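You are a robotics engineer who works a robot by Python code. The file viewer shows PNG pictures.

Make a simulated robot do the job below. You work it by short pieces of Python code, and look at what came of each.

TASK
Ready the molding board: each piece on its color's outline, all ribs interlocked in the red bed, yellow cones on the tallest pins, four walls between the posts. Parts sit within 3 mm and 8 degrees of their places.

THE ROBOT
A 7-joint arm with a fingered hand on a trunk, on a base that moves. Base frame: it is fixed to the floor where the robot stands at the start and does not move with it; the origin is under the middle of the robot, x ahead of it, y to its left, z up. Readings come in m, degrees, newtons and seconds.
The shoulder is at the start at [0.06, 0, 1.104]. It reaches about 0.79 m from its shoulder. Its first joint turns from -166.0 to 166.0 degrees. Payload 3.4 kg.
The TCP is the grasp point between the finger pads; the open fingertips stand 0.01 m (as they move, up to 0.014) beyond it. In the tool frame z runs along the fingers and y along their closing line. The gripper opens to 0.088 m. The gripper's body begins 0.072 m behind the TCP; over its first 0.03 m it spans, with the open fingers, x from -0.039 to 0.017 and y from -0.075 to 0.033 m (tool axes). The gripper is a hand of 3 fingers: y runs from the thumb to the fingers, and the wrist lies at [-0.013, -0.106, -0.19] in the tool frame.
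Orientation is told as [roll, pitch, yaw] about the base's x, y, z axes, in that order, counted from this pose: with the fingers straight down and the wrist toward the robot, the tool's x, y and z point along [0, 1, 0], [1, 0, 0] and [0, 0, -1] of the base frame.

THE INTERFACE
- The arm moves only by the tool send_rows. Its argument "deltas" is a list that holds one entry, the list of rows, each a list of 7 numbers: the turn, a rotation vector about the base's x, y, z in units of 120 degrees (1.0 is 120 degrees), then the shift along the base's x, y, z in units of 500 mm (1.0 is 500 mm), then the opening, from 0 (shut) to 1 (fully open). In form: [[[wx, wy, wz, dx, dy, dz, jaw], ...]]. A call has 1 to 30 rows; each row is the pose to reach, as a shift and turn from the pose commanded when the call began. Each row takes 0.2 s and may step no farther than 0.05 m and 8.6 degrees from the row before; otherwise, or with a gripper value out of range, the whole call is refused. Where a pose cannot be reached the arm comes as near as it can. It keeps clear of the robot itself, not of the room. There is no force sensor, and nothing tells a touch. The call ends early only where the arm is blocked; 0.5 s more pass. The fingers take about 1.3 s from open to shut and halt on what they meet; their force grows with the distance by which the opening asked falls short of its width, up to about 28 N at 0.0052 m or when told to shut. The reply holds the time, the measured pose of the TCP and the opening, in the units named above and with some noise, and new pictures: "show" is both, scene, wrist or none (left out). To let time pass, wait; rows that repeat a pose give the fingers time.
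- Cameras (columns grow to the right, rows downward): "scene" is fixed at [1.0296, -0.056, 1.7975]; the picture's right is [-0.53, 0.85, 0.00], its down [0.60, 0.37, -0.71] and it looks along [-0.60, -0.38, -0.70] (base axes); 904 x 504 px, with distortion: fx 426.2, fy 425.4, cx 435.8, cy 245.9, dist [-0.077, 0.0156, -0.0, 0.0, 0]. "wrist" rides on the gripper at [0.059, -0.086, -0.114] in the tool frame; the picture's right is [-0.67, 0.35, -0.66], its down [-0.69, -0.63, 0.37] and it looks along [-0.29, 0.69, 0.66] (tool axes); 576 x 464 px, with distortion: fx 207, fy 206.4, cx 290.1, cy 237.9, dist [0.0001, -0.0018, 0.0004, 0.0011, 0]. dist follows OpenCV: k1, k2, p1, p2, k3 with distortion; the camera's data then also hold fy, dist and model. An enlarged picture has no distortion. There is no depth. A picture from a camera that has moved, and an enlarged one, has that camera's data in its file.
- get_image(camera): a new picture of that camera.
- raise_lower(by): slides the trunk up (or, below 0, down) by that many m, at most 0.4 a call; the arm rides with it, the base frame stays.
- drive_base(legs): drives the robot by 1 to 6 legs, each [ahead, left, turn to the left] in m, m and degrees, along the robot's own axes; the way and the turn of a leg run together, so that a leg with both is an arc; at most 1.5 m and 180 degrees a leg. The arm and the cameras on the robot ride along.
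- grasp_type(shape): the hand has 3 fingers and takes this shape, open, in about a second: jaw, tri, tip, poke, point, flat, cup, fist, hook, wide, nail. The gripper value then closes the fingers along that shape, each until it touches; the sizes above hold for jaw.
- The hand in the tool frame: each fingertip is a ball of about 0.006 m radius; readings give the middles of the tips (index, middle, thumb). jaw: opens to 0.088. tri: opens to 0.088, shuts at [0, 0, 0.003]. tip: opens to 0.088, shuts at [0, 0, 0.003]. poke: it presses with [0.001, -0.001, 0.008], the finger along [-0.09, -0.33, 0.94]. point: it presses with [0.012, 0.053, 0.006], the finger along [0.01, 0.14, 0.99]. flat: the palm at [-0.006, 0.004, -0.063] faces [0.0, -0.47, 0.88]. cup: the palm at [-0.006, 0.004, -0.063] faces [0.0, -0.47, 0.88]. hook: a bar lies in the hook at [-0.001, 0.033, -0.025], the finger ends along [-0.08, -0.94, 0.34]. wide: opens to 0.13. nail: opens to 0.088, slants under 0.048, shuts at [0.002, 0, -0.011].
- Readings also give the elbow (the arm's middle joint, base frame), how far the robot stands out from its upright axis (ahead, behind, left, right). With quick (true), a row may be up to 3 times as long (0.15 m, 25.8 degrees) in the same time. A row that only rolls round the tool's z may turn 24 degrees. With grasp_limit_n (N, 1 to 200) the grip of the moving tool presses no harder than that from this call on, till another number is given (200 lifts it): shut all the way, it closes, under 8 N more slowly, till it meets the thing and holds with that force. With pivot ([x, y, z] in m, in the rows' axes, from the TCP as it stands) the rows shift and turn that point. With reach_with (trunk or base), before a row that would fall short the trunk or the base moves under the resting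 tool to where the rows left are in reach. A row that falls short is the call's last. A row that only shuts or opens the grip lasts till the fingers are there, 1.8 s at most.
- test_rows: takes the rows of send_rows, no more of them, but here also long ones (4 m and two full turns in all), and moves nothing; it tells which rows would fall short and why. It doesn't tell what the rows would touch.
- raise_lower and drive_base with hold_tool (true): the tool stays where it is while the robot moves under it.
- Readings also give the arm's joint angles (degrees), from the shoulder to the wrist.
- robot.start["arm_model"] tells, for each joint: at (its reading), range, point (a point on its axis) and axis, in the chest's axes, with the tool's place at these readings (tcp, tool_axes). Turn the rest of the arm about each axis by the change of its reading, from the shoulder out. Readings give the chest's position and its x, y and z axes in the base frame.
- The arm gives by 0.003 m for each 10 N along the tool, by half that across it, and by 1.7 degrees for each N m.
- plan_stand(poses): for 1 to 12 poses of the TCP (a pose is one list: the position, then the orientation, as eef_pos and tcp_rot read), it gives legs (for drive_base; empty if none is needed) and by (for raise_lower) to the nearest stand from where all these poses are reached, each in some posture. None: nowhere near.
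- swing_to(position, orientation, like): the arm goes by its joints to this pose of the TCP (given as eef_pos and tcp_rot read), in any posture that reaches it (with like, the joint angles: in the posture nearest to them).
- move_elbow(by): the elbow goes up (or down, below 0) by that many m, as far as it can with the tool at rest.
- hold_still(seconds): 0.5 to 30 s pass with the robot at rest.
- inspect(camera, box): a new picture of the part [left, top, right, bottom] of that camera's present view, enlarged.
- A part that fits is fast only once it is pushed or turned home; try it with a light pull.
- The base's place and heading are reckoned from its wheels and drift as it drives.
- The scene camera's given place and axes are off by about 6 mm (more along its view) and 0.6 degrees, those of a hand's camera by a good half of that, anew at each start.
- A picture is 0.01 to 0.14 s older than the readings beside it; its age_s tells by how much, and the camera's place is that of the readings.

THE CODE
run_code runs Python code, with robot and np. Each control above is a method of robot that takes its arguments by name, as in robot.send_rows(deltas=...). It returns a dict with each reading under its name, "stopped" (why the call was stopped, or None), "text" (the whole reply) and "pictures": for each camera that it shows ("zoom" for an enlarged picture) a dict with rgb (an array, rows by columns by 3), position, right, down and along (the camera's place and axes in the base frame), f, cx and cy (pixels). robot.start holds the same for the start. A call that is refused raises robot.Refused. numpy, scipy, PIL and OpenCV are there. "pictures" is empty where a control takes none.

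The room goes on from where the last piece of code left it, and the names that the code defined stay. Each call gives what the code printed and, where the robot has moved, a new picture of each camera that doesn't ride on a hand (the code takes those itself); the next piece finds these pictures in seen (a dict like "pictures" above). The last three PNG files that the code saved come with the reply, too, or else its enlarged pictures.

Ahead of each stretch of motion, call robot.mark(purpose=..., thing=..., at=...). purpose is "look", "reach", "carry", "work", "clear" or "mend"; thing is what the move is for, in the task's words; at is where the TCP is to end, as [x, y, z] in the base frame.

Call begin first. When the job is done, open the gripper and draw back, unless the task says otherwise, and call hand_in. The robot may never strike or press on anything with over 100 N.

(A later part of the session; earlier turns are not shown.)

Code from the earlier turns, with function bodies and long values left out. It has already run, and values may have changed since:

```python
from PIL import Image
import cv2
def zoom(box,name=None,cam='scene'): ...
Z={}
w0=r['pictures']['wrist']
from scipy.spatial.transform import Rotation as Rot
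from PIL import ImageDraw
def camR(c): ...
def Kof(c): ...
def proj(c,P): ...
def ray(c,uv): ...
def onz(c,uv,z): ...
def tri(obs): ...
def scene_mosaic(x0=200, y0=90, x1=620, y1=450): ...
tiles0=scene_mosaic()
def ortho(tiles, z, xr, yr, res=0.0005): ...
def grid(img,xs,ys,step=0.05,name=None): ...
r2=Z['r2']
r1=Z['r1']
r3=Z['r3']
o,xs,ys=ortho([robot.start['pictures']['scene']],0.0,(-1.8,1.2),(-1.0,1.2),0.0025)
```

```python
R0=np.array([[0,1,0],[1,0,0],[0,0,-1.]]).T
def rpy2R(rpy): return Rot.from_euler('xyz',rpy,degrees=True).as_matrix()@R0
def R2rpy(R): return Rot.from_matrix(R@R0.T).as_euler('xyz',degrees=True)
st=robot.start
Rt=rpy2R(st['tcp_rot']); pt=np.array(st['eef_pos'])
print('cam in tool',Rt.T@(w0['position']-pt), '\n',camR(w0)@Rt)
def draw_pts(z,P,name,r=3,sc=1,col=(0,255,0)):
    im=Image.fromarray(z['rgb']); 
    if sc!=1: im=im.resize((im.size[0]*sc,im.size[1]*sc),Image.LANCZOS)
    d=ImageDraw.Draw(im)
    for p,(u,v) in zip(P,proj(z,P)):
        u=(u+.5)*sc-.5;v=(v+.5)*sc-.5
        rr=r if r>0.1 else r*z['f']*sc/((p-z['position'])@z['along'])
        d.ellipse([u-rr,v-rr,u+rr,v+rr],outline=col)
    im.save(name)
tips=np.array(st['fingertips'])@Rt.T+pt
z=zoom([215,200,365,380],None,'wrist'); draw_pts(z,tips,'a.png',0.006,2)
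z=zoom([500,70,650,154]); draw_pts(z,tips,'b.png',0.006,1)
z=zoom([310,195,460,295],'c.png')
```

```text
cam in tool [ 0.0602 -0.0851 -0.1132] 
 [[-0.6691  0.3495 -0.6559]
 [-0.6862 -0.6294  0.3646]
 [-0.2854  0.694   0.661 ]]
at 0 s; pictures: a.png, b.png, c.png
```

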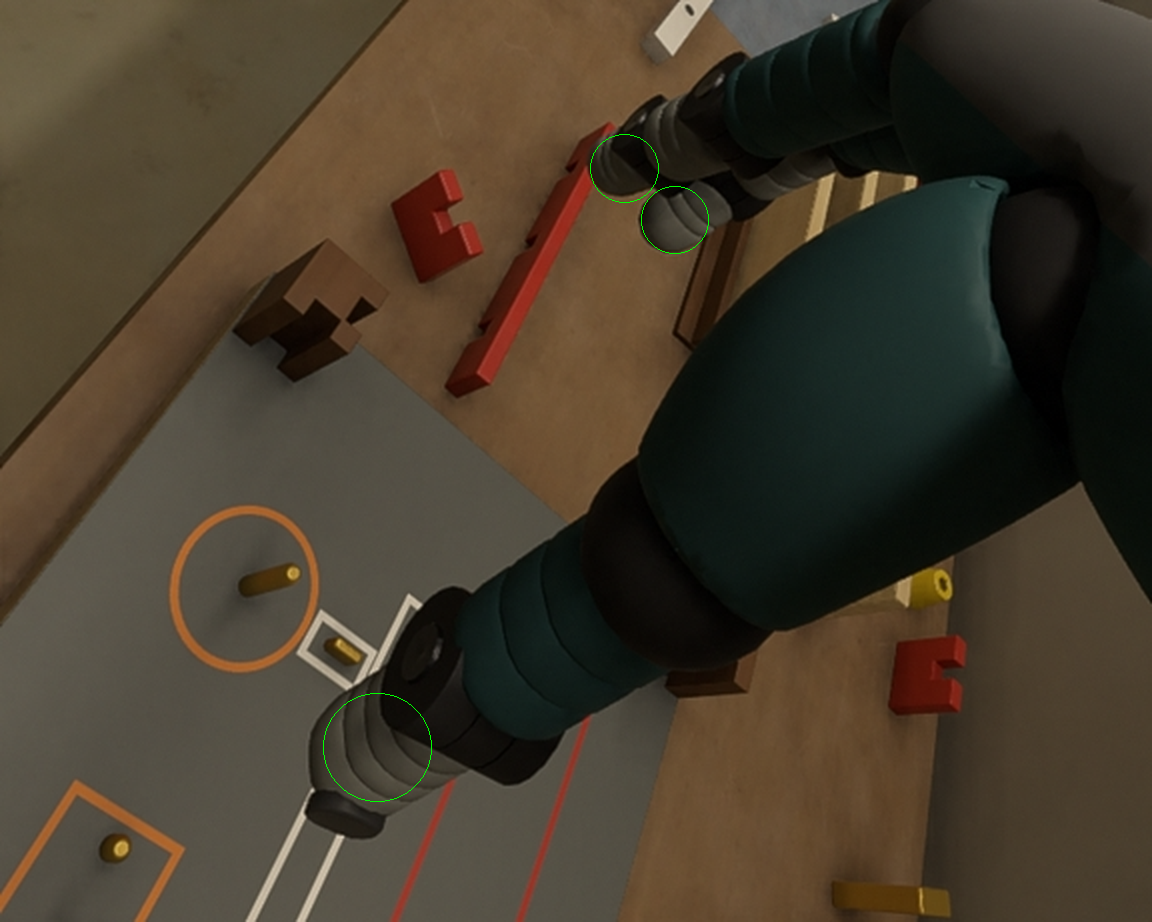

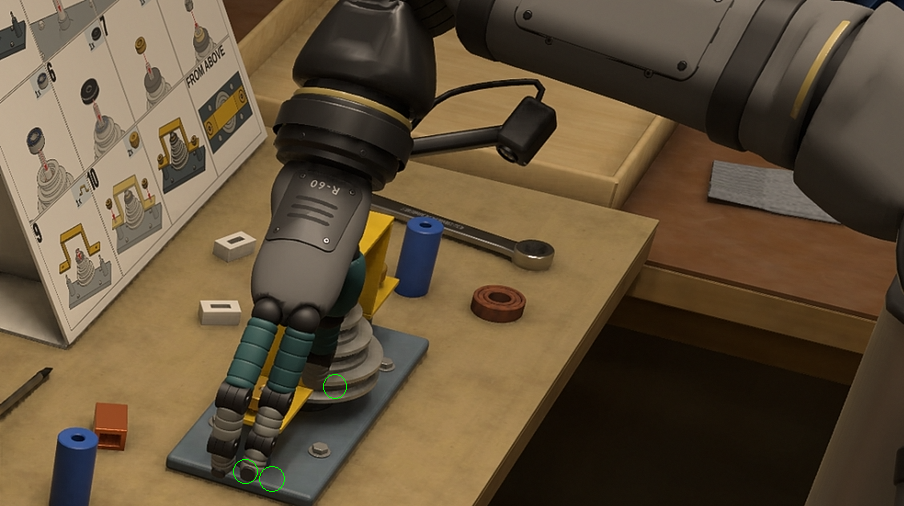

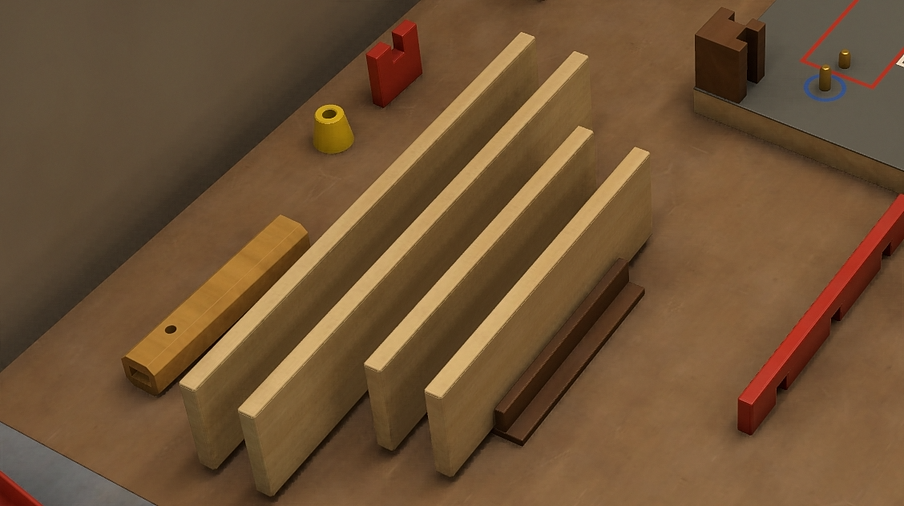

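```python
for i in range(4):
    r=robot.get_image(camera='wrist'); c=r['pictures']['wrist']
    print(list(r.keys()), c['position'], c['along'], c['age_s'])
print(r['text'])
r=robot.test_rows(deltas=[[[0,0,0,0,-0.2,-0.2,1]]]); print(r)
r=robot.test_rows(deltas=[[[0,0,0,0,-0.9,-0.2,1]]]); print(r['text'])
print([m for m in dir(robot) if not m.startswith('_')])
```

```text
['stopped', 'text', 'taken', 'pictures'] [-0.1383 -0.2862  1.2758] [ 0.6951 -0.2865 -0.6593] 0.08
['stopped', 'text', 'taken', 'pictures'] [-0.1383 -0.2862  1.2758] [ 0.6951 -0.2865 -0.6593] 0.08
['stopped', 'text', 'taken', 'pictures'] [-0.1383 -0.2862  1.2758] [ 0.6951 -0.2865 -0.6593] 0.08
['stopped', 'text', 'taken', 'pictures'] [-0.1383 -0.2862  1.2758] [ 0.6951 -0.2865 -0.6593] 0.08
taken
{'stopped': None, 'text': 'every row is in reach\nfingertips at the last pose, as now bent (base frame): [[-0.002, -0.441, 1.062], [-0.001, -0.455, 1.061], [-0.101, -0.446, 1.063]]', 'every row is in reach': '', 'fingertips at the last pose, as now bent (base frame)': [[-0.002, -0.441, 1.062], [-0.001, -0.455, 1.061], [-0.101, -0.446, 1.063]], 'pictures': {}}
would fall short: row 1 (row 1: joint 6 at its end (1 is at the shoulder); short by 0.331 m and 0.0 degrees; no clear posture reaches the last pose from here; it does with the base -0.318 m ahead and -0.318 to the left; with reach_with the robot looks for a place from which the rows are in reach)
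fingertips at the last pose, as now bent (base frame): [[-0.002, -0.791, 1.062], [-0.001, -0.805, 1.061], [-0.101, -0.796, 1.063]]
['Refused', 'start']
at 0 s; pictures: scene
```

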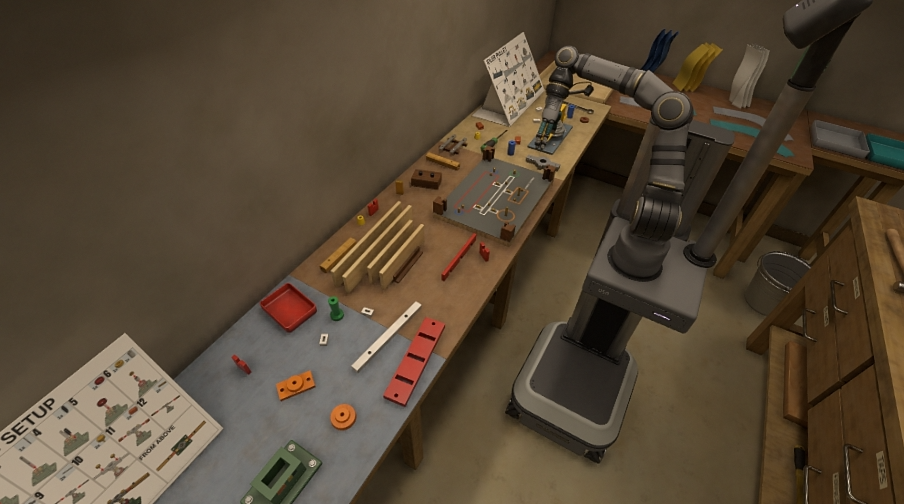

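```python
lib=r'''
import numpy as np, cv2, pickle, time
from PIL import Image, ImageDraw
from scipy.spatial.transform import Rotation as Rot
from scipy.optimize import least_squares
from scipy.ndimage import map_coordinates, gaussian_filter1d
def mosaic(tiles,f=None):
    f=f or max(t['f'] for t in tiles)
    ext=[]
    for t in tiles:
        h,w=t['rgb'].shape[:2]; ext.append([(-t['cx'])/t['f'],(-t['cy'])/t['f'],(w-1-t['cx'])/t['f'],(h-1-t['cy'])/t['f']])
    ext=np.array(ext); x0,y0=ext[:,0].min(),ext[:,1].min(); x1,y1=ext[:,2].max(),ext[:,3].max()
    W=int((x1-x0)*f)+1;H=int((y1-y0)*f)+1; cx=-x0*f; cy=-y0*f
    out=np.zeros((H,W,3),np.uint8); best=np.zeros((H,W),np.float32)
    for t in tiles:
        h,w=t['rgb'].shape[:2]; s=f/t['f']
        M=np.array([[s,0,cx-s*t['cx']],[0,s,cy-s*t['cy']]])
        uu,vv=np.meshgrid(np.arange(w),np.arange(h)); m=np.minimum(np.minimum(uu,w-1-uu),np.minimum(vv,h-1-vv)).astype(np.float32)
        m=np.minimum(m,30)*t['f']/f+np.minimum(m,200)*0.01
        im=cv2.warpAffine(t['rgb'],M,(W,H),flags=cv2.INTER_CUBIC); mm=cv2.warpAffine(m,M,(W,H))
        k=mm>best; out[k]=im[k]; best[k]=mm[k]
    t=tiles[0]
    return dict(rgb=out,mask=best>0.5,f=f,cx=cx,cy=cy,position=np.array(t['position']),right=t['right'],down=t['down'],along=t['along'])
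def tiles_for(cam,box,zf):
    W,H=(576,464) if cam=='wrist' else (904,504)
    tw,th=int(W/zf),int(H/zf)
    l,t,r,b=box; l=max(0,l);t=max(0,t);r=min(W,r);b=min(H,b)
    nx=max(1,int(np.ceil((r-l-6)/(tw-6)))); ny=max(1,int(np.ceil((b-t-6)/(th-6))))
    xs=np.linspace(l,r-tw,nx) if nx>1 else [(l+r-tw)/2]; ys=np.linspace(t,b-th,ny) if ny>1 else [(t+b-th)/2]
    out=[]
    for y in ys:
        for x in xs:
            x=int(np.clip(x,0,W-tw)); y=int(np.clip(y,0,H-th))
            out.append(robot.inspect(camera=cam,box=[x,y,x+tw,y+th])['pictures']['zoom'])
    return out
def with_pose(c,pos,Rm):
    d=dict(c); d['position']=np.array(pos); d['right'],d['down'],d['along']=Rm; return d
def Rz(a): 
    a=np.radians(a); return np.array([[np.cos(a),-np.sin(a),0],[np.sin(a),np.cos(a),0],[0,0,1.]])
'''
open('lib1.py','w').write(lib); exec(lib)
t=time.time(); tl=tiles_for('wrist',[60,150,400,464],4); print(len(tl),time.time()-t)
W0=mosaic(tl); print(W0['rgb'].shape,W0['f'])
S0=mosaic(tiles0); print(S0['rgb'].shape)
o,xs,ys=ortho([W0],0.882,(-0.32,0.15),(-0.68,-0.32),0.00033); grid(o,xs,ys,0.02,'o3.png')
```

```text
9 4.336145877838135
(1260, 1365, 3) 819.6
(2359, 3522, 3)
at 0 s; pictures: o3.png
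```

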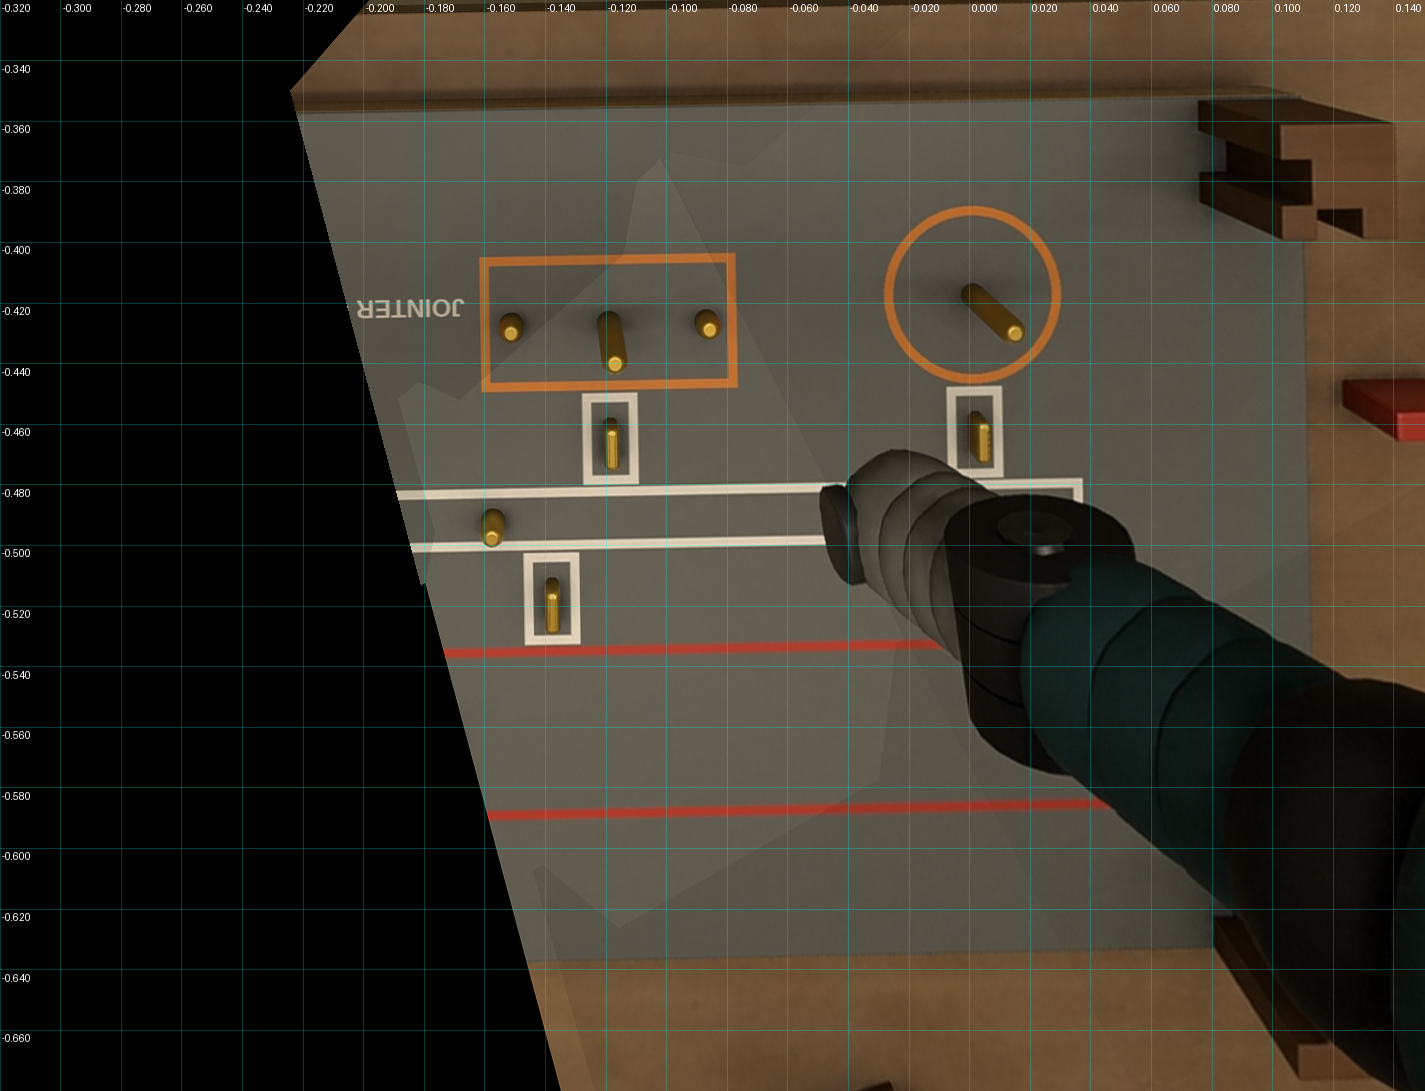

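```python
lib=r'''
def cls_ok(c,name):
    r,g,b=c[...,0]+1,c[...,1]+1,c[...,2]+1
    if name=='white': return (r>125)&(b/r>0.62)&(g/r>0.8)
    if name=='whiteany': return (r>60)&(b/r>0.6)&(g/r>0.8)
    if name=='red': return (r/g>1.9)&(r>55)&(b/g>0.55)
    if name=='orange': return (r/g>1.45)&(r/g<2.6)&(g/b>1.9)&(r>70)
    if name=='green': return (g/r>1.3)&(g/b>1.4)
    if name=='blue': return (b/r>1.4)&(b/g>1.2)
    if name=='yellow': return (r/g<1.45)&(g/b>3.0)&(r>70)
    if name=='wood': return (r/g>1.08)&(r/g<1.4)&(g/b>1.3)&(g/b<2.3)&(r>150)
    if name=='brown': return (r/g>1.4)&(r/g<2.3)&(r>60)&(g/b>1.2)
    if name=='gray': return (r/g<1.2)&(r/g>0.95)&(g/b<1.35)&(g/b>1.0)&(r>55)&(r<135)
    return np.ones(r.shape,bool)
class E:  # edge samples: points P, tangents T, inward direction I, colour class
    def __init__(s,P,T,I,c,tag=''): s.P,s.T,s.I,s.c,s.tag=np.array(P,float),np.array(T,float),np.array(I,float),c,tag
    def tf(s,R,t): return E(s.P@R.T+t,s.T@R.T,s.I@R.T,s.c,s.tag)
def seg(a,b,I,c,n=8,tag='',m=0.12):
    a,b=np.array(a,float),np.array(b,float); t=np.linspace(m,1-m,n)[:,None]; T=(b-a)/np.linalg.norm(b-a)
    return E(a+(b-a)*t,np.tile(T,(n,1)),np.tile(I,(n,1)),c,tag)
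def rect(cx,cy,z,lx,ly,c,hole=False,n=(8,8),tag=''):
    s=-1 if hole else 1; x0,x1,y0,y1=cx-lx/2,cx+lx/2,cy-ly/2,cy+ly/2; mx=0.12 if n[0]<12 else 0.03; my=0.12 if n[1]<12 else 0.03
    return [seg([x0,y0,z],[x1,y0,z],[0,s,0],c,n[0],tag,mx),seg([x0,y1,z],[x1,y1,z],[0,-s,0],c,n[0],tag,mx),seg([x0,y0,z],[x0,y1,z],[s,0,0],c,n[1],tag,my),seg([x1,y0,z],[x1,y1,z],[-s,0,0],c,n[1],tag,my)]
def circ(cx,cy,z,r,c,hole=False,n=24,tag='',a0=0,a1=360):
    a=np.radians(a0+(a1-a0)*(np.arange(n)+.5)/n); u=np.c_[np.cos(a),np.sin(a),0*a]
    return [E(np.array([cx,cy,z])+r*u,np.c_[-np.sin(a),np.cos(a),0*a],u if hole else -u,c,tag)]
def cat(es): 
    return np.vstack([e.P for e in es]),np.vstack([e.T for e in es]),np.vstack([e.I for e in es]),np.concatenate([[e.c]*len(e.P) for e in es])
def measure(cam,es,Rm,thr=2.0):
    P,T,I,C=cat(es); uv=proj(cam,P); t=proj(cam,P+T*1e-4)-uv; t/=np.linalg.norm(t,axis=1)[:,None]+1e-12
    n=np.c_[-t[:,1],t[:,0]]; di=proj(cam,P+I*1e-4)-uv; n*=np.sign((n*di).sum(1))[:,None]
    dep=(P-cam['position'])@camR(cam)[2]; pxm=cam['f']/np.maximum(dep,0.02)
    H,W=cam['rgb'].shape[:2]; ok=np.zeros(len(P),bool); m=uv.copy(); img=cam['rgb']
    for i in range(len(P)):
        if dep[i]<0.03: continue
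        R=max(3.0,Rm*pxm[i]); s=np.arange(-R-6,R+6.01,0.5)
        q=uv[i]+s[:,None,None]*n[i]+np.array([-1.5,0,1.5])[None,:,None]*t[i]
        if q[...,0].min()<1 or q[...,1].min()<1 or q[...,0].max()>W-2 or q[...,1].max()>H-2: continue
        if 'mask' in cam and not cam['mask'][q[[0,-1],1,1].astype(int),q[[0,-1],1,0].astype(int)].all(): continue
        pr=cv2.remap(img,q[...,0].astype(np.float32),q[...,1].astype(np.float32),cv2.INTER_LINEAR).astype(float).mean(1)
        g=np.linalg.norm(gaussian_filter1d(pr,1.8,axis=0,order=1),axis=1)*2
        pk=[k for k in range(11,len(s)-11) if g[k]>=g[k-1] and g[k]>g[k+1] and g[k]>thr]
        best=None
        for k in pk:
            ci=pr[k+5:k+9].mean(0); co=pr[k-8:k-4].mean(0)
            if not cls_ok(ci,C[i]): continue
            if C[i] in('white','wood') and co.sum()>ci.sum(): continue
            if C[i] in('red','orange','green','blue','yellow') and cls_ok(co,C[i]) and co.sum()>ci.sum(): continue
            sc=g[k]*np.exp(-0.5*(s[k]/R)**2)
            if best is None or sc>best[0]: best=(sc,k)
        if best:
            k=best[1]; d=0.5*(g[k-1]-g[k+1])/(g[k-1]-2*g[k]+g[k+1]-1e-9)
            ok[i]=True; m[i]=uv[i]+n[i]*(s[k]+d*0.5)
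    return dict(ok=ok,m=m,n=n,pxm=pxm)
def eres(cam,es,M):
    P=np.vstack([e.P for e in es]); k=M['ok']
    return ((proj(cam,P[k])-M['m'][k])*M['n'][k]).sum(1)/M['pxm'][k]*1000   # mm
def fit(fn,x0,sig,Rs=(0.003,0.0015,0.0008,0.0006),verbose=True,s0=0.15):
    """fn(x)-> list of (cam, edges); sig: prior sigmas (0 = fixed)"""
    x0=np.array(x0,float); sig=np.array(sig,float); fr=sig>0; x=x0.copy()
    for Rm in Rs:
        Ms=[measure(c,es,Rm) for c,es in fn(x)]; sc=max(s0,Rm*1000/4)
        def f(v):
            y=x0.copy(); y[fr]+=v*sig[fr]
            r=np.concatenate([eres(c,es,M) for (c,es),M in zip(fn(y),Ms)])/sc
            return np.r_[np.sign(r)*np.sqrt(np.log1p(r*r))*0.7,v]
        s=least_squares(f,(x-x0)[fr]/sig[fr],diff_step=None,x_scale='jac',max_nfev=30); x=x0.copy(); x[fr]+=s.x*sig[fr]
    sd=np.zeros(len(x)); sd[fr]=np.sqrt(np.diag(np.linalg.inv(s.jac.T@s.jac)))*sig[fr]
    if verbose:
        for (c,es),M in zip(fn(x),Ms):
            r=eres(c,es,M); print('  edges %d/%d, median |res| %.2f mm, inl %d'%(M['ok'].sum(),len(M['ok']),np.median(np.abs(r)) if len(r) else -1,(np.abs(r)<0.3).sum()))
    return x,sd,Ms
def overlay(cam,es,name=None,M=None,pad=40,maxw=900,extra=None,box=None):
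    P=np.vstack([e.P for e in es]); dep=(P-cam['position'])@camR(cam)[2]; uv=proj(cam,P); H,W=cam['rgb'].shape[:2]
    k=(dep>0.02)&(uv[:,0]>0)&(uv[:,0]<W)&(uv[:,1]>0)&(uv[:,1]<H)
    al=uv[k] if extra is None else np.vstack([uv[k],proj(cam,extra)])
    l,t=np.maximum(al.min(0)-pad,0).astype(int); r,b=np.minimum(al.max(0)+pad,[W,H]).astype(int)
    if box is not None: l,t,r,b=box
    s=min(maxw/(r-l),maxw*0.8/(b-t),4); im=Image.fromarray(cam['rgb'][t:b,l:r]).resize((int((r-l)*s),int((b-t)*s)),Image.BICUBIC); d=ImageDraw.Draw(im)
    for i in np.where(k)[0]:
        u,v=(uv[i]-[l,t]+.5)*s-.5; col=(0,255,0) if (M is None or M['ok'][i]) else (255,0,255)
        d.ellipse([u-1,v-1,u+1,v+1],fill=col)
    if extra is not None:
        for p in proj(cam,extra):
            u,v=(p-[l,t]+.5)*s-.5; d.line([u-4,v,u+4,v],fill=(0,255,255)); d.line([u,v-4,u,v+4],fill=(0,255,255))
    if name: im.save(name)
    return im
def adj(cam,d):  # d: shift (3), rotation vector in degrees (3), base axes
    return with_pose(cam,np.array(cam['position'])+d[:3],camR(cam)@Rot.from_rotvec(np.radians(d[3:6])).as_matrix().T)
'''
open('lib2.py','w').write(lib); exec(lib)
bc=np.array([-0.0885,-0.5068,0]); 
def tob(x,y): return (Rz(-1.0)@(np.array([x,y,0])-bc))[:2]
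OUT={'block':['r','orange',*tob(-0.1207,-0.4385),0.085,0.045],'wheel':['c','orange',*tob(0,-0.4295),0.029,0],
'g1':['r','white',*tob(-0.120,-0.4765),0.018,0.030],'g2':['r','white',*tob(0.0005,-0.4745),0.018,0.030],'g3':['r','white',*tob(-0.1395,-0.529),0.018,0.030],'g4':['r','white',*tob(0.012,-0.5265),0.018,0.030],
'runner':['r','white',*tob(-0.0885,-0.502),0.25,0.02],'sprue':['c','green',*tob(-0.2325,-0.5045),0.018,0],'bed':['r','red',*tob(-0.0685,-0.572),0.242,0.056],
'ri1':['c','blue',*tob(-0.204,-0.5745),0.014,0],'ri2':['c','blue',*tob(0.068,-0.5695),0.014,0]}
def outline_edges(O,lw=0.003,skip=()):
    es=[]
    for k,(ty,c,x,y,a,b) in O.items():
        if k in skip: continue
        if ty=='r':
            n=(30 if a>0.1 else 12 if a>0.05 else 4, 8 if b>0.025 else 4)
            es+=rect(x,y,0,a,b,c,False,n,k)+rect(x,y,0,a-2*lw,b-2*lw,c,True,n,k)
        else: es+=circ(x,y,0,a,c,False,24,k)+circ(x,y,0,a-lw,c,True,24,k)
    return es
keys=list(OUT)
def unpack(x): return {k:OUT[k][:2]+list(x[4*i:4*i+4]) for i,k in enumerate(keys)}
xo=np.concatenate([OUT[k][2:] for k in keys]); so=np.array([[0.002,0.002,0.002,0.002 if OUT[k][0]=='r' else 0] for k in keys]).ravel()
def board_edge(lx=0.4,ly=0.28): 
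    return [seg([-.15,ly/2,0],[.15,ly/2,0],[0,-1,0],'gray',30,'edge'),seg([-.15,-ly/2,0],[.15,-ly/2,0],[0,1,0],'gray',30,'edge'),seg([lx/2,-.09,0],[lx/2,.09,0],[-1,0,0],'gray',20,'edge'),seg([-lx/2,-.09,0],[-lx/2,.09,0],[1,0,0],'gray',20,'edge')]
def fn(x):
    O=unpack(x[:44]); b=x[44:48]; es=[e.tf(Rz(b[3]),b[:3]) for e in outline_edges(O,x[60])+board_edge(x[61],x[62])]
    return [(adj(S0,x[48:54]),es),(adj(W0,x[54:60]),es)]
x0=np.r_[xo,-0.0875,-0.4948,0.883,1.0, 0.001,0.012,0.001,0,0,0, np.zeros(6),0.003,0.4,0.28]
sg=np.r_[so,0.004,0.004,0.004,0.5, .008,.008,.008,.6,.6,.6, .001,.001,.001,.2,.2,.2,0.0003,0.0001,0.0001]
t=time.time(); x,sd,Ms=fit(fn,x0,sg,Rs=(0.002,0.001,0.0007)); print(time.time()-t)
for k,v in unpack(x[:44]).items(): print(k,np.array(v[2:])*1000)
print(x[44:48],x[48:54],x[54:60],x[60:]); print(sd[44:])
for i,(c,es) in enumerate(fn(x)): overlay(c,es,'ab'[i]+'.png',Ms[i],maxw=1100)
```

```text
edges 766/852, median |res| 0.03 mm, inl 702
  edges 510/852, median |res| 0.02 mm, inl 484
20.567234754562378
block [-30.1088  68.8716  84.3946  44.3399]
wheel [89.9648 75.8713 29.1518  0.    ]
g1 [-30.1173  30.7028  18.3505  30.0728]
g2 [89.9604 30.6945 18.3432 30.0739]
g3 [-50.1516 -21.335   18.3349  30.0828]
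g4 [100.0338 -21.3413  18.2688  30.1027]
runner [  0.8954   4.8332 248.4791  20.3284]
sprue [-142.0653    4.7552   17.9901    0.    ]
bed [ 19.7292 -65.2198 240.7147  56.3706]
ri1 [-115.2763  -65.2134   14.0353    0.    ]
ri2 [154.91   -65.1947  14.0832   0.    ]
[-0.0864 -0.4922  0.8825  0.8717] [-0.0031  0.0148  0.0037 -0.0652 -0.2621 -0.006 ] [-0.     -0.0002 -0.      0.3245 -0.2799 -0.0407] [0.0031 0.4    0.28  ]
[0.0012 0.001  0.001  0.1613 0.0015 0.0034 0.0015 0.0464 0.0265 0.1614 0.001  0.001  0.001  0.0543 0.0596 0.1602 0.     0.0001 0.0001]
at 0 s; pictures: a.png, b.png
```

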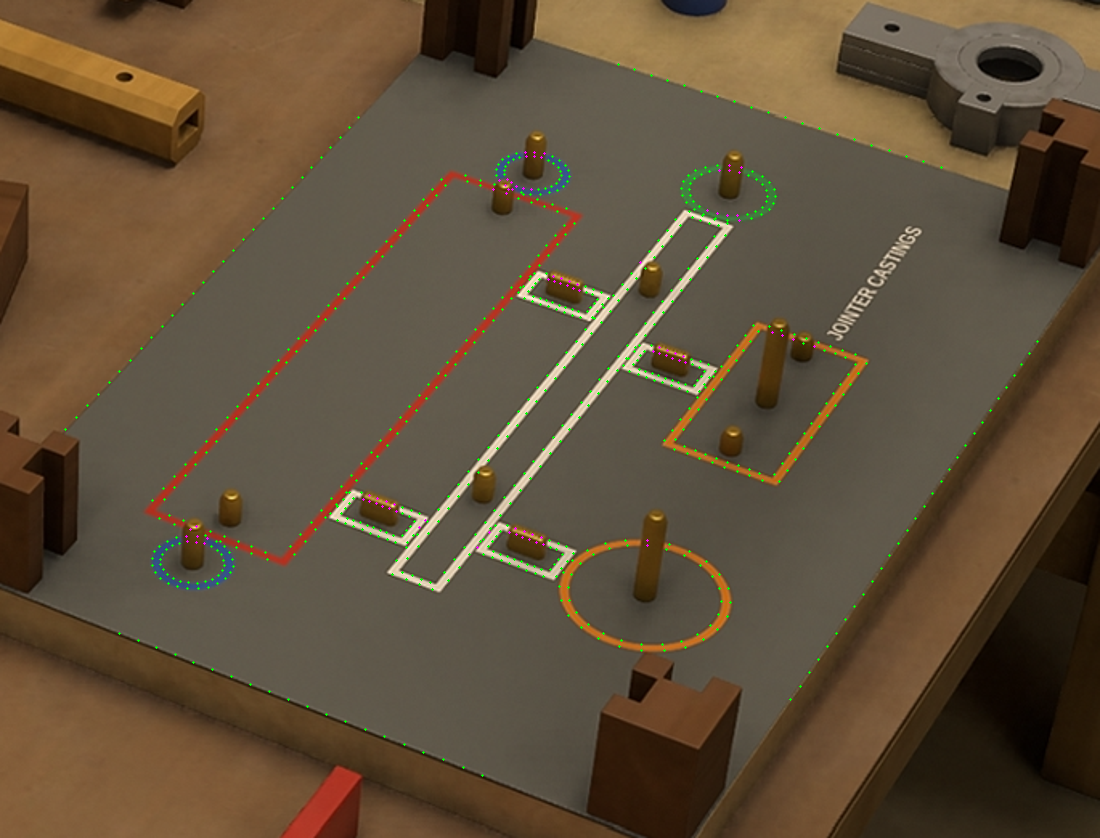

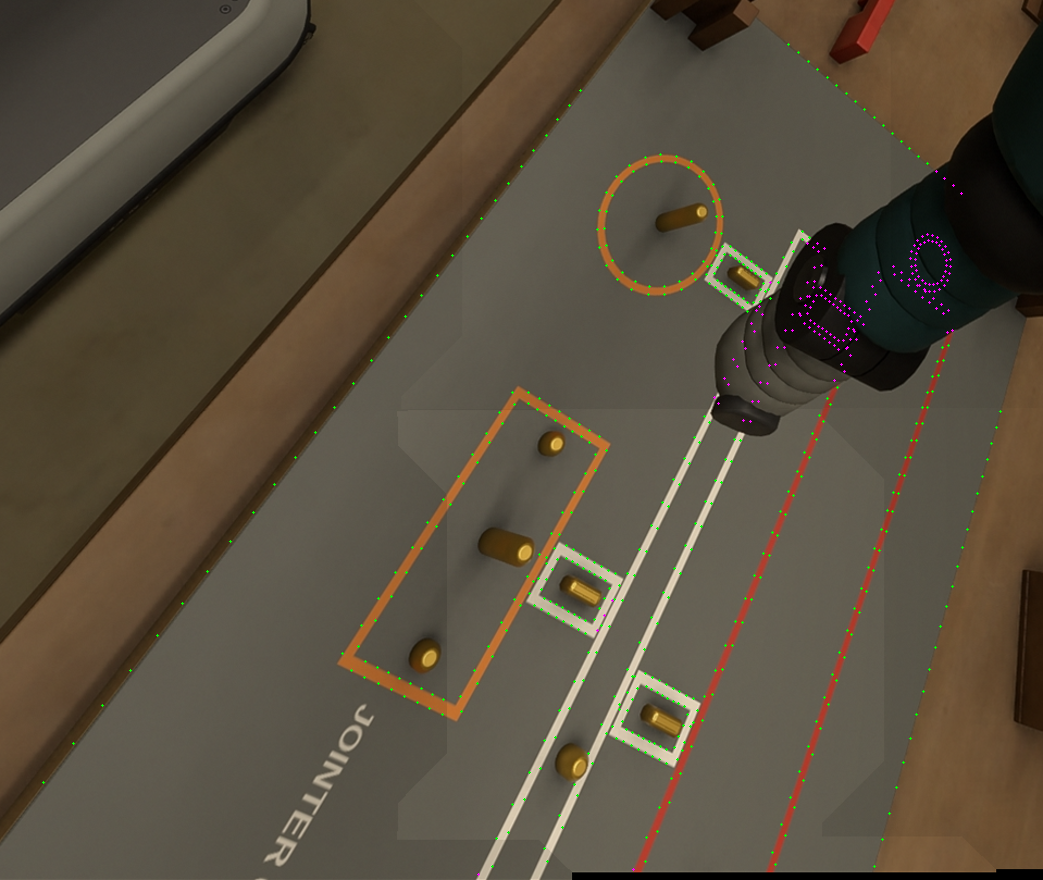

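```python
NOM={'block':(-30,69,84.3,44.3),'wheel':(90,76,29.1,0),'g1':(-30,31,18.3,30.05),'g2':(90,31,18.3,30.05),'g3':(-50,-21,18.3,30.05),'g4':(100,-21,18.3,30.05),'runner':(1,5,248.3,20.3),'sprue':(-142,5,18,0),'bed':(20,-65,240.4,56.3),'ri1':(-115,-65,14.05,0),'ri2':(155,-65,14.05,0)}
OUT={k:OUT[k][:2]+[v/1000 for v in NOM[k]] for k in OUT}
def fn(x):
    b=x[:4]; es=[e.tf(Rz(b[3]),b[:3]) for e in outline_edges(OUT,0.0031)]
    return [(adj(S0,x[4:10]),es),(adj(W0,x[10:16]),es)]
x,sd,Ms=fit(fn,np.r_[x[44:60]],np.r_[0.004,0.004,0.004,0.5, .008,.008,.008,.6,.6,.6, .0003,.0003,.0003,.2,.2,.2],Rs=(0.001,0.0007))
print(x)
BP=x[:3].copy(); BY=x[3]; Sadj=x[4:10].copy(); S=adj(S0,Sadj); W0a=adj(W0,x[10:16])
def B2W(p): 
    p=np.array(p,float); return p@Rz(BY).T+BP
def W2B(p): return (np.array(p,float)-BP)@Rz(BY)
def sheet(ims,name,cols=3,labels=None):
    w=max(i.size[0] for i in ims);h=max(i.size[1] for i in ims); rows=(len(ims)+cols-1)//cols
    o=Image.new('RGB',(w*cols,h*rows)); d=ImageDraw.Draw(o)
    for k,i in enumerate(ims):
        o.paste(i,((k%cols)*w,(k//cols)*h))
        if labels: d.text(((k%cols)*w+3,(k//cols)*h+3),str(labels[k]),fill=(255,255,255))
    o.save(name)
def upview(cam,P,half=0.04,px=400):
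    # virtual camera at the same place, looking at P, world z up
    P=np.array(P,float); a=P-cam['position']; D=np.linalg.norm(a); a/=D; r=np.cross(a,[0,0,1.]); r/=np.linalg.norm(r); dn=np.cross(a,r)
    f=px/2/half*D; v=dict(position=cam['position'],right=r,down=dn,along=a,f=f,cx=px/2-.5,cy=px/2-.5)
    Hm=Kof(cam)@camR(cam)@camR(v).T@np.linalg.inv(Kof(v))
    v['rgb']=cv2.warpPerspective(cam['rgb'],Hm,(px,px),flags=cv2.INTER_CUBIC|cv2.WARP_INVERSE_MAP); return v
rough={'gA':(-0.69,-0.575),'gB':(-0.795,-0.61),'rA':(-0.38,-0.568),'rB':(-0.815,-0.465),'coneB':(-0.42,-0.737),'coneA':(0.265,-0.81),'cr1':(0.19,-0.39),'cr2':(0.2,-0.805),'cr3':(0.842,-0.71),'gC':(0.545,-0.56),'gD':(0.676,-0.60),'sprue':(0.595,-0.63),'wheel':(0.802,-0.425),'block':(0.805,-0.572)}
V={k:upview(S,[*p,0.88],0.05,360) for k,p in rough.items()}
sheet([Image.fromarray(v['rgb']) for v in V.values()],'a.png',4,list(V))
```

```text
edges 667/752, median |res| 0.04 mm, inl 621
  edges 442/752, median |res| 0.04 mm, inl 436
[-0.0866 -0.4922  0.8829  0.8739 -0.0036  0.0145  0.0042 -0.0383 -0.268  -0.0024 -0.     -0.0002 -0.      0.3222 -0.2768 -0.0376]
at 0 s; pictures: a.png
```

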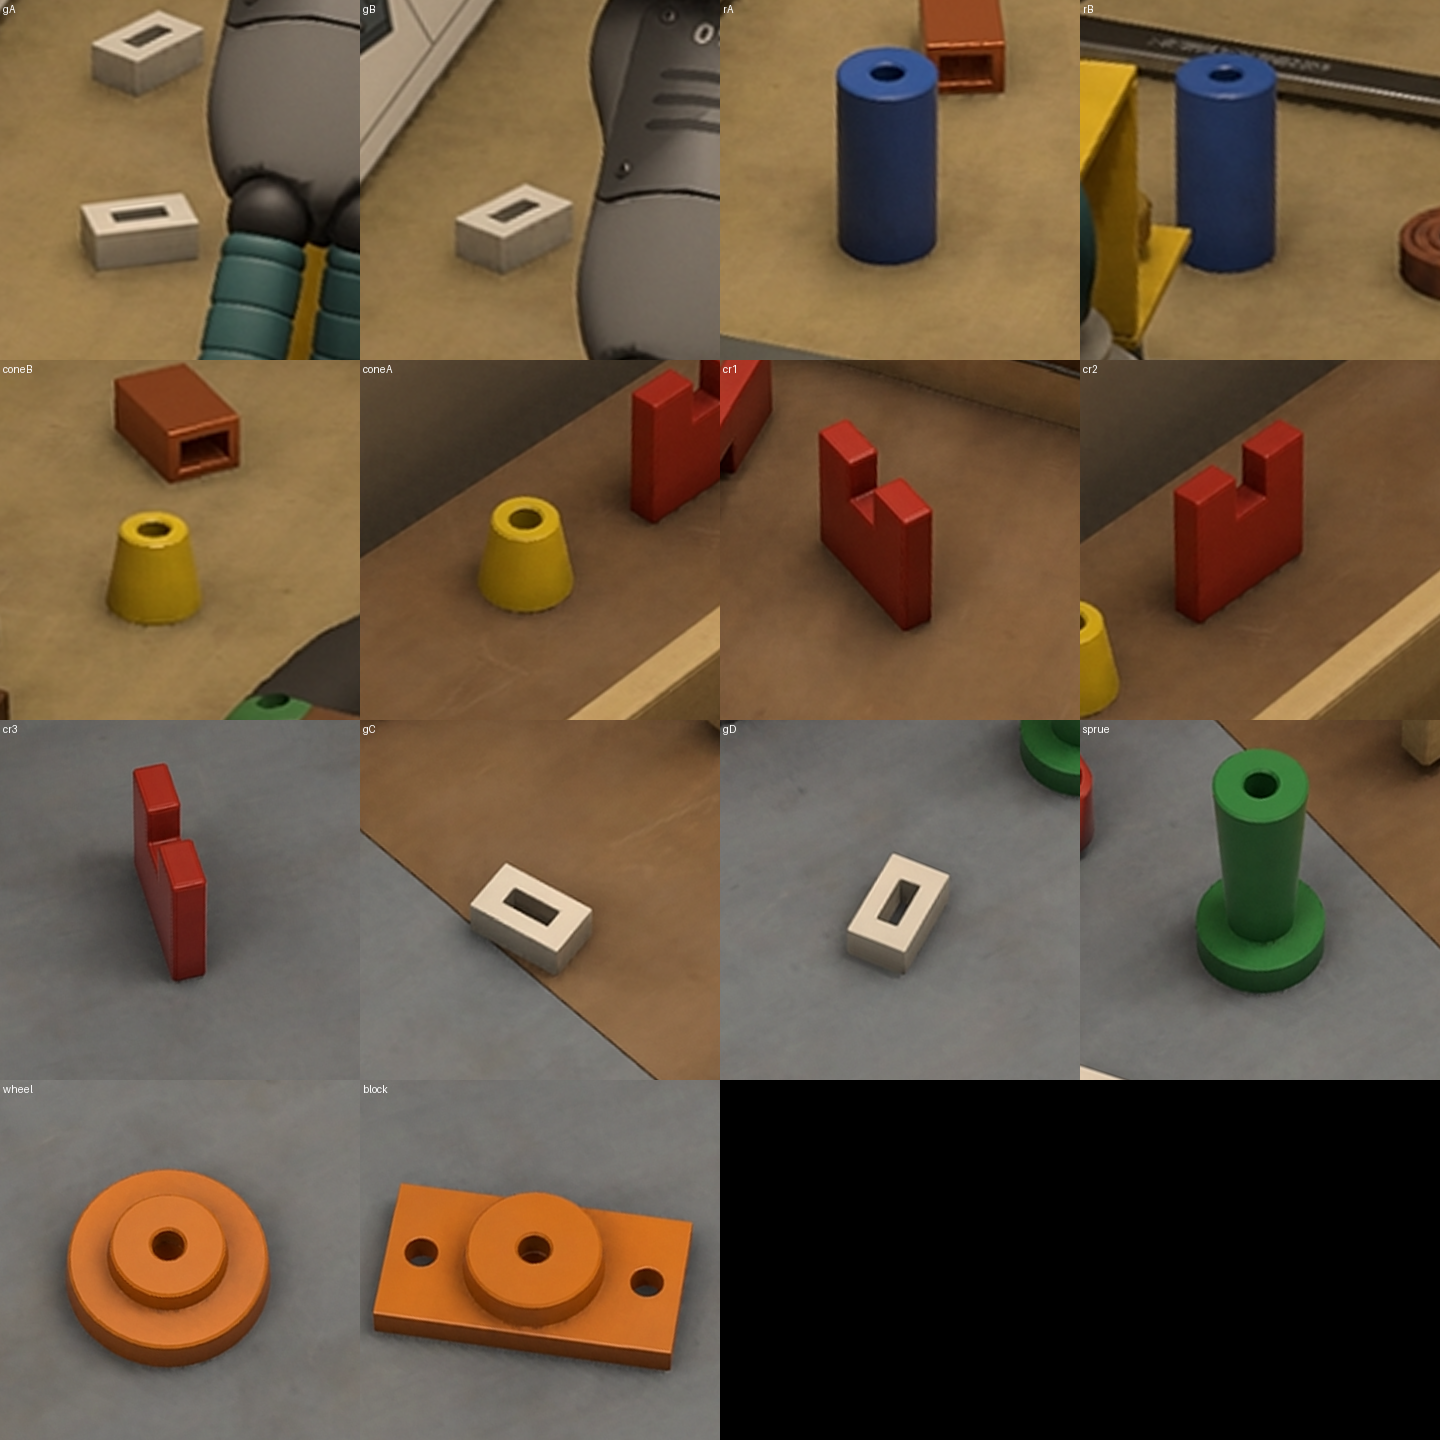

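```python
lib=r'''
def box_edges(co,cx,cy,z0,z1,lx,ly,c,cs=None,n=(8,5),top=True,bottom=True,vert=True):
    cs=cs or c; es=rect(cx,cy,z1,lx,ly,c,False,n,'top') if top else []
    x0,x1,y0,y1=cx-lx/2,cx+lx/2,cy-ly/2,cy+ly/2
    vis={'x0':co[0]<x0,'x1':co[0]>x1,'y0':co[1]<y0,'y1':co[1]>y1}
    if bottom:
        if vis['x0']: es.append(seg([x0,y0,z0],[x0,y1,z0],[0,0,1],cs,n[1],'bot'))
        if vis['x1']: es.append(seg([x1,y0,z0],[x1,y1,z0],[0,0,1],cs,n[1],'bot'))
        if vis['y0']: es.append(seg([x0,y0,z0],[x1,y0,z0],[0,0,1],cs,n[0],'bot'))
        if vis['y1']: es.append(seg([x0,y1,z0],[x1,y1,z0],[0,0,1],cs,n[0],'bot'))
    if vert:
        nv=int(np.clip((z1-z0)/0.004,3,10))
        for kx,x,sx in(('x0',x0,1),('x1',x1,-1)):
            for ky,y,sy in(('y0',y0,1),('y1',y1,-1)):
                if vis[kx]!=vis[ky]: es.append(seg([x,y,z0],[x,y,z1],[0,sy,0] if vis[kx] else [sx,0,0],cs,nv,'vert',0.2))
    return es
def cyl_edges(co,z0,z1,r0,r1,c,top=True,bottom=True,nv=6,cx=0,cy=0):
    az=np.degrees(np.arctan2(co[1]-cy,co[0]-cx)); D=np.hypot(co[0]-cx,co[1]-cy); es=[]
    if top: es+=circ(cx,cy,z1,r1,c,False,24,'top')
    k=(r1-r0)/(z1-z0); q=np.clip((r0+k*(co[2]-z0))/D,-0.99,0.99); h=np.degrees(np.arccos(q))
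    if bottom:
        e=circ(cx,cy,z0,r0,c,False,14,'bot',az-h+5,az+h-5)[0]; es.append(e)
    if nv:
        for s in(-1,1):
            a=np.radians(az+s*h); u=np.array([np.cos(a),np.sin(a),0]); o=np.array([cx,cy,0])
            es.append(seg(o+u*r0+[0,0,z0],o+u*r1+[0,0,z1],-u,c,nv,'sil',0.15))
    return es
def m_gate(co,d): return box_edges(co,0,0,0,d[2],d[0],d[1],'white','whiteany',(8,5))+rect(0,0,d[2],d[3],d[4],'white',True,(6,3),'hole')
def m_riser(co,d): return cyl_edges(co,0,d[1],d[0],d[0],'blue',nv=10)+circ(0,0,d[1],d[2],'blue',True,14,'hole')
def m_cone(co,d): return cyl_edges(co,0,d[2],d[0],d[1],'yellow')+circ(0,0,d[2],d[3],'yellow',True,14,'hole')
def m_sprue(co,d): return cyl_edges(co,0,d[1],d[0],d[0],'green',nv=3)+cyl_edges(co,d[1],d[4],d[2],d[3],'green',bottom=False,nv=10)+circ(0,0,d[4],d[5],'green',True,14,'hole')
def m_wheel(co,d): return cyl_edges(co,0,d[1],d[0],d[0],'orange',nv=0)+cyl_edges(co,d[1],d[3],d[2],d[2],'orange',nv=0)+circ(0,0,d[3],d[4],'orange',True,14,'hole')
def m_block(co,d): return box_edges(co,0,0,0,d[2],d[0],d[1],'orange',n=(14,8))+cyl_edges(co,d[2],d[4],d[3],d[3],'orange',nv=0)+circ(0,0,d[4],d[5],'orange',True,14,'hole')+circ(d[6],0,d[2],d[5],'orange',True,14,'hole')+circ(-d[6],0,d[2],d[5],'orange',True,14,'hole')
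def m_bed(co,d):
    es=box_edges(co,0,0,0,d[2],d[0],d[1],'red',n=(30,10))+circ(d[3],0,d[2],d[5],'red',True,14,'hole')+circ(d[4],0,d[2],d[5],'red',True,14,'hole')
    for x in d[6:9]: es+=rect(x,0,d[2],d[9],d[10],'red',True,(3,8),'slot')
    return es
def m_runner(co,d): return box_edges(co,0,0,0,d[2],d[0],d[1],'white','whiteany',(30,5))+circ(d[3],0,d[2],d[5],'white',True,14,'hole')+circ(d[4],0,d[2],d[5],'white',True,14,'hole')
def m_cross(co,d):
    L,T,H,nw,nd=d; w=(L-nw)/2
    return box_edges(co,0,0,0,H,L,T,'red',n=(10,4),top=False)+rect((L-w)/2,0,H,w,T,'red',False,(5,4),'top')+rect(-(L-w)/2,0,H,w,T,'red',False,(5,4),'top')+[seg([-nw/2,np.sign(co[1])*T/2,H-nd],[nw/2,np.sign(co[1])*T/2,H-nd],[0,0,-1],'red',4,'notch',0.25)]
def m_long(co,d):
    L,T,H,nw,nd=d[:5]; es=box_edges(co,0,0,0,H,L,T,'red',n=(30,4)); y=np.sign(co[1])*T/2
    for x in d[5:8]: es+=[seg([x-nw/2,y,nd],[x+nw/2,y,nd],[0,0,1],'red',4,'notch',.2),seg([x-nw/2,y,0],[x-nw/2,y,nd],[-1,0,0],'red',3,'notch',.25),seg([x+nw/2,y,0],[x+nw/2,y,nd],[1,0,0],'red',3,'notch',.25)]
    return es
def m_wall(co,d): return box_edges(co,0,0,0,d[2],d[0],d[1],'wood','any',n=(30,4))
def poseR(q): return Rz(q[3])@(Rot.from_euler('xy',q[4:6],degrees=True).as_matrix() if len(q)>4 else np.eye(3))
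def placed(model,d,q,cam):
    R=poseR(q); t=np.array(q[:3]); return [e.tf(R,t) for e in model(R.T@(cam['position']-t),d)]
'''
open('lib3.py','w').write(lib); exec(lib)
def fit_part(model,d0,sd0,q0,sq,cams,Rs=(0.004,0.002,0.001,0.0007),verbose=True):
    nq=len(q0)
    fn=lambda x:[(c,placed(model,x[nq:],x[:nq],c)) for c in cams]
    x,sd,Ms=fit(fn,np.r_[q0,d0],np.r_[sq,sd0],Rs,verbose)
    return x[:nq],x[nq:],sd,Ms,fn(x)
# table height from the board's side
def fn(x):
    es=[seg([.2,-.09,-x[0]],[.2,.13,-x[0]],[0,0,1],'any',30),seg([-.18,.14,-x[0]],[.18,.14,-x[0]],[0,0,1],'any',30)]
    return [(S,[e.tf(Rz(BY),BP) for e in es])]
x,sd,Ms=fit(fn,[0.018],[0.003]); print('board thickness',x)
ims=[overlay(S,fn(x)[0][1],None,Ms[0],maxw=700)]
ZT=BP[2]-x[0]; print(ZT)
f=Z['f']; fS=adj(f,Sadj)
print(onz(fS,[(715,154),(607,362),(636,131),(531,238),(450,420),(311,328),(273,350),(352,317)],ZT+0.013))
for k,uvb in {'gA':(140,235),'gB':(154,232),'rA':(167,238),'rB':(146,248),'coneB':(154,238),'coneA':(166,228),'cr1':(156,218),'cr2':(158,218),'cr3':(168,196),'gC':(171,205),'gD':(177,203),'sprue':(180,222),'wheel':(169,200),'block':(173,204)}.items():
    print(k,onz(V[k],uvb,ZT))
ims[0].save('a.png')
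```

```text
edges 57/60, median |res| 0.29 mm, inl 30
board thickness [0.0208]
0.8621662114474493
[[ 0.4864 -0.3906  0.8752]
 [ 0.6993 -0.3575  0.8752]
 [ 0.5036 -0.4662  0.8752]
 [ 0.6434 -0.4786  0.8752]
 [ 0.8011 -0.4325  0.8752]
 [ 0.8034 -0.5786  0.8752]
 [ 0.8332 -0.5906  0.8752]
 [ 0.7787 -0.5572  0.8752]]
gA [-0.6875 -0.5858  0.8622]
gB [-0.796  -0.6178  0.8622]
rA [-0.3768 -0.5705  0.8622]
rB [-0.8062 -0.4725  0.8622]
coneB [-0.4154 -0.7427  0.8622]
coneA [ 0.2677 -0.8127  0.8622]
cr1 [ 0.1904 -0.397   0.8622]
cr2 [ 0.2006 -0.8126  0.8622]
cr3 [ 0.8431 -0.7182  0.8622]
gC [ 0.5436 -0.565   0.8622]
gD [ 0.6742 -0.6043  0.8622]
sprue [ 0.5955 -0.629   0.8622]
wheel [ 0.8035 -0.4284  0.8622]
block [ 0.8055 -0.5755  0.8622]
at 0 s; pictures: a.png
```

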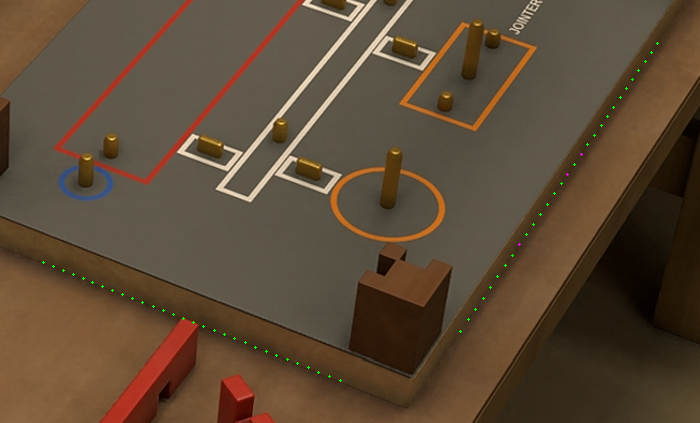

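```python
ZT=BP[2]-0.020
def ang(k,a,b,z): 
    p=onz(V[k],[a,b],z); d=p[1]-p[0]; return np.degrees(np.arctan2(d[1],d[0]))
init={
'gA':(m_gate,[.03,.018,.012,.016,.006],[-0.6875,-0.5858,ang('gA',(80,203),(185,194),.875)]),
'gB':(m_gate,[.03,.018,.012,.016,.006],[-0.796,-0.6178,ang('gB',(96,220),(167,184),.875)]),
'gC':(m_gate,[.03,.018,.012,.016,.006],[0.5436,-0.565,ang('gC',(146,144),(232,188),.875)]),
'gD':(m_gate,[.03,.018,.012,.016,.006],[0.6742,-0.6043,ang('gD',(127,210),(173,134),.875)]),
'rA':(m_riser,[.014,.056,.0045],[-0.3768,-0.5705,0]),
'rB':(m_riser,[.014,.056,.0045],[-0.8062,-0.4725,0]),
'coneA':(m_cone,[.013,.0095,.026,.0045],[0.2677,-0.8127,0]),
'coneB':(m_cone,[.013,.0095,.026,.0045],[-0.4154,-0.7427,0]),
'sprue':(m_sprue,[.018,.012,.0095,.0125,.062,.0045],[0.5955,-0.629,0]),
'wheel':(m_wheel,[.028,.012,.016,.022,.0045],[0.8035,-0.4284,0]),
'block':(m_block,[.084,.044,.01,.019,.022,.0045,.032],[0.8055,-0.5755,-31.5]),
'cr1':(m_cross,[.044,.01,.04,.012,.013],[0.1904,-0.397,ang('cr1',(101,181),(186,270),ZT)]),
'cr2':(m_cross,[.044,.01,.04,.012,.013],[0.2006,-0.8126,ang('cr2',(119,263),(223,193),ZT)]),
'cr3':(m_cross,[.044,.01,.04,.012,.013],[0.8431,-0.7182,ang('cr3',(135,150),(174,260),ZT)]),
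}
PART={}; ims=[]
for k,(m,d,q) in init.items():
    q0=[q[0],q[1],ZT,q[2]]; rnd=m in(m_riser,m_cone,m_sprue,m_wheel)
    qq,dd,sd,Ms,ce=fit_part(m,d,[0.001 if v<0.02 else 0.003 for v in d],q0,[.004,.004,0,0 if rnd else 4],[S],verbose=False)
    PART[k]=dict(m=m,d=dd,q=qq); print(k,qq,np.round(dd*1000,1))
    ims.append(overlay(S,ce[0][1],None,Ms[0],pad=12,maxw=360))
sheet(ims,'a.png',4,list(init))
```

```text
gA [ -0.6886  -0.5858   0.8629 119.5517] [28.  18.5 11.9 15.9  5.7]
gB [ -0.7842  -0.6141   0.8629 155.7279] [29.4 18.  11.9 15.7  6.2]
gC [  0.5455  -0.5632   0.8629 103.0223] [29.3 17.9 11.2 15.3  6.3]
gD [   0.6745   -0.6031    0.8629 -147.6545] [29.3 17.6 11.1 15.4  6.4]
rA [-0.3752 -0.57    0.8629  0.    ] [13.9 53.6  4.3]
rB [-0.8031 -0.4719  0.8629  0.    ] [13.8 53.8  4.3]
coneA [ 0.2659 -0.8147  0.8629  0.    ] [13.3  9.4 22.3  4.5]
coneB [-0.4122 -0.7413  0.8629  0.    ] [13.3  9.3 23.3  4.3]
sprue [ 0.5959 -0.6286  0.8629  0.    ] [18.  10.5  9.  12.9 68.7  4.5]
wheel [ 0.8035 -0.4289  0.8629  0.    ] [27.8 12.7 15.6 20.3  4.6]
block [  0.8057  -0.5747   0.8629 -31.5772] [83.5 43.8  9.5 18.9 18.8  4.6 32. ]
cr1 [ 0.1892 -0.3976  0.8629 55.9312] [43.3  9.2 40.6 12.  12.7]
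cr2 [  0.1998  -0.813    0.8629 180.2897] [43.1  9.4 40.5 12.1 12.7]
cr3 [ 0.8432 -0.7165  0.8629 89.0685] [43.   9.3 43.2 11.7 13.2]
at 0 s; pictures: a.png
```

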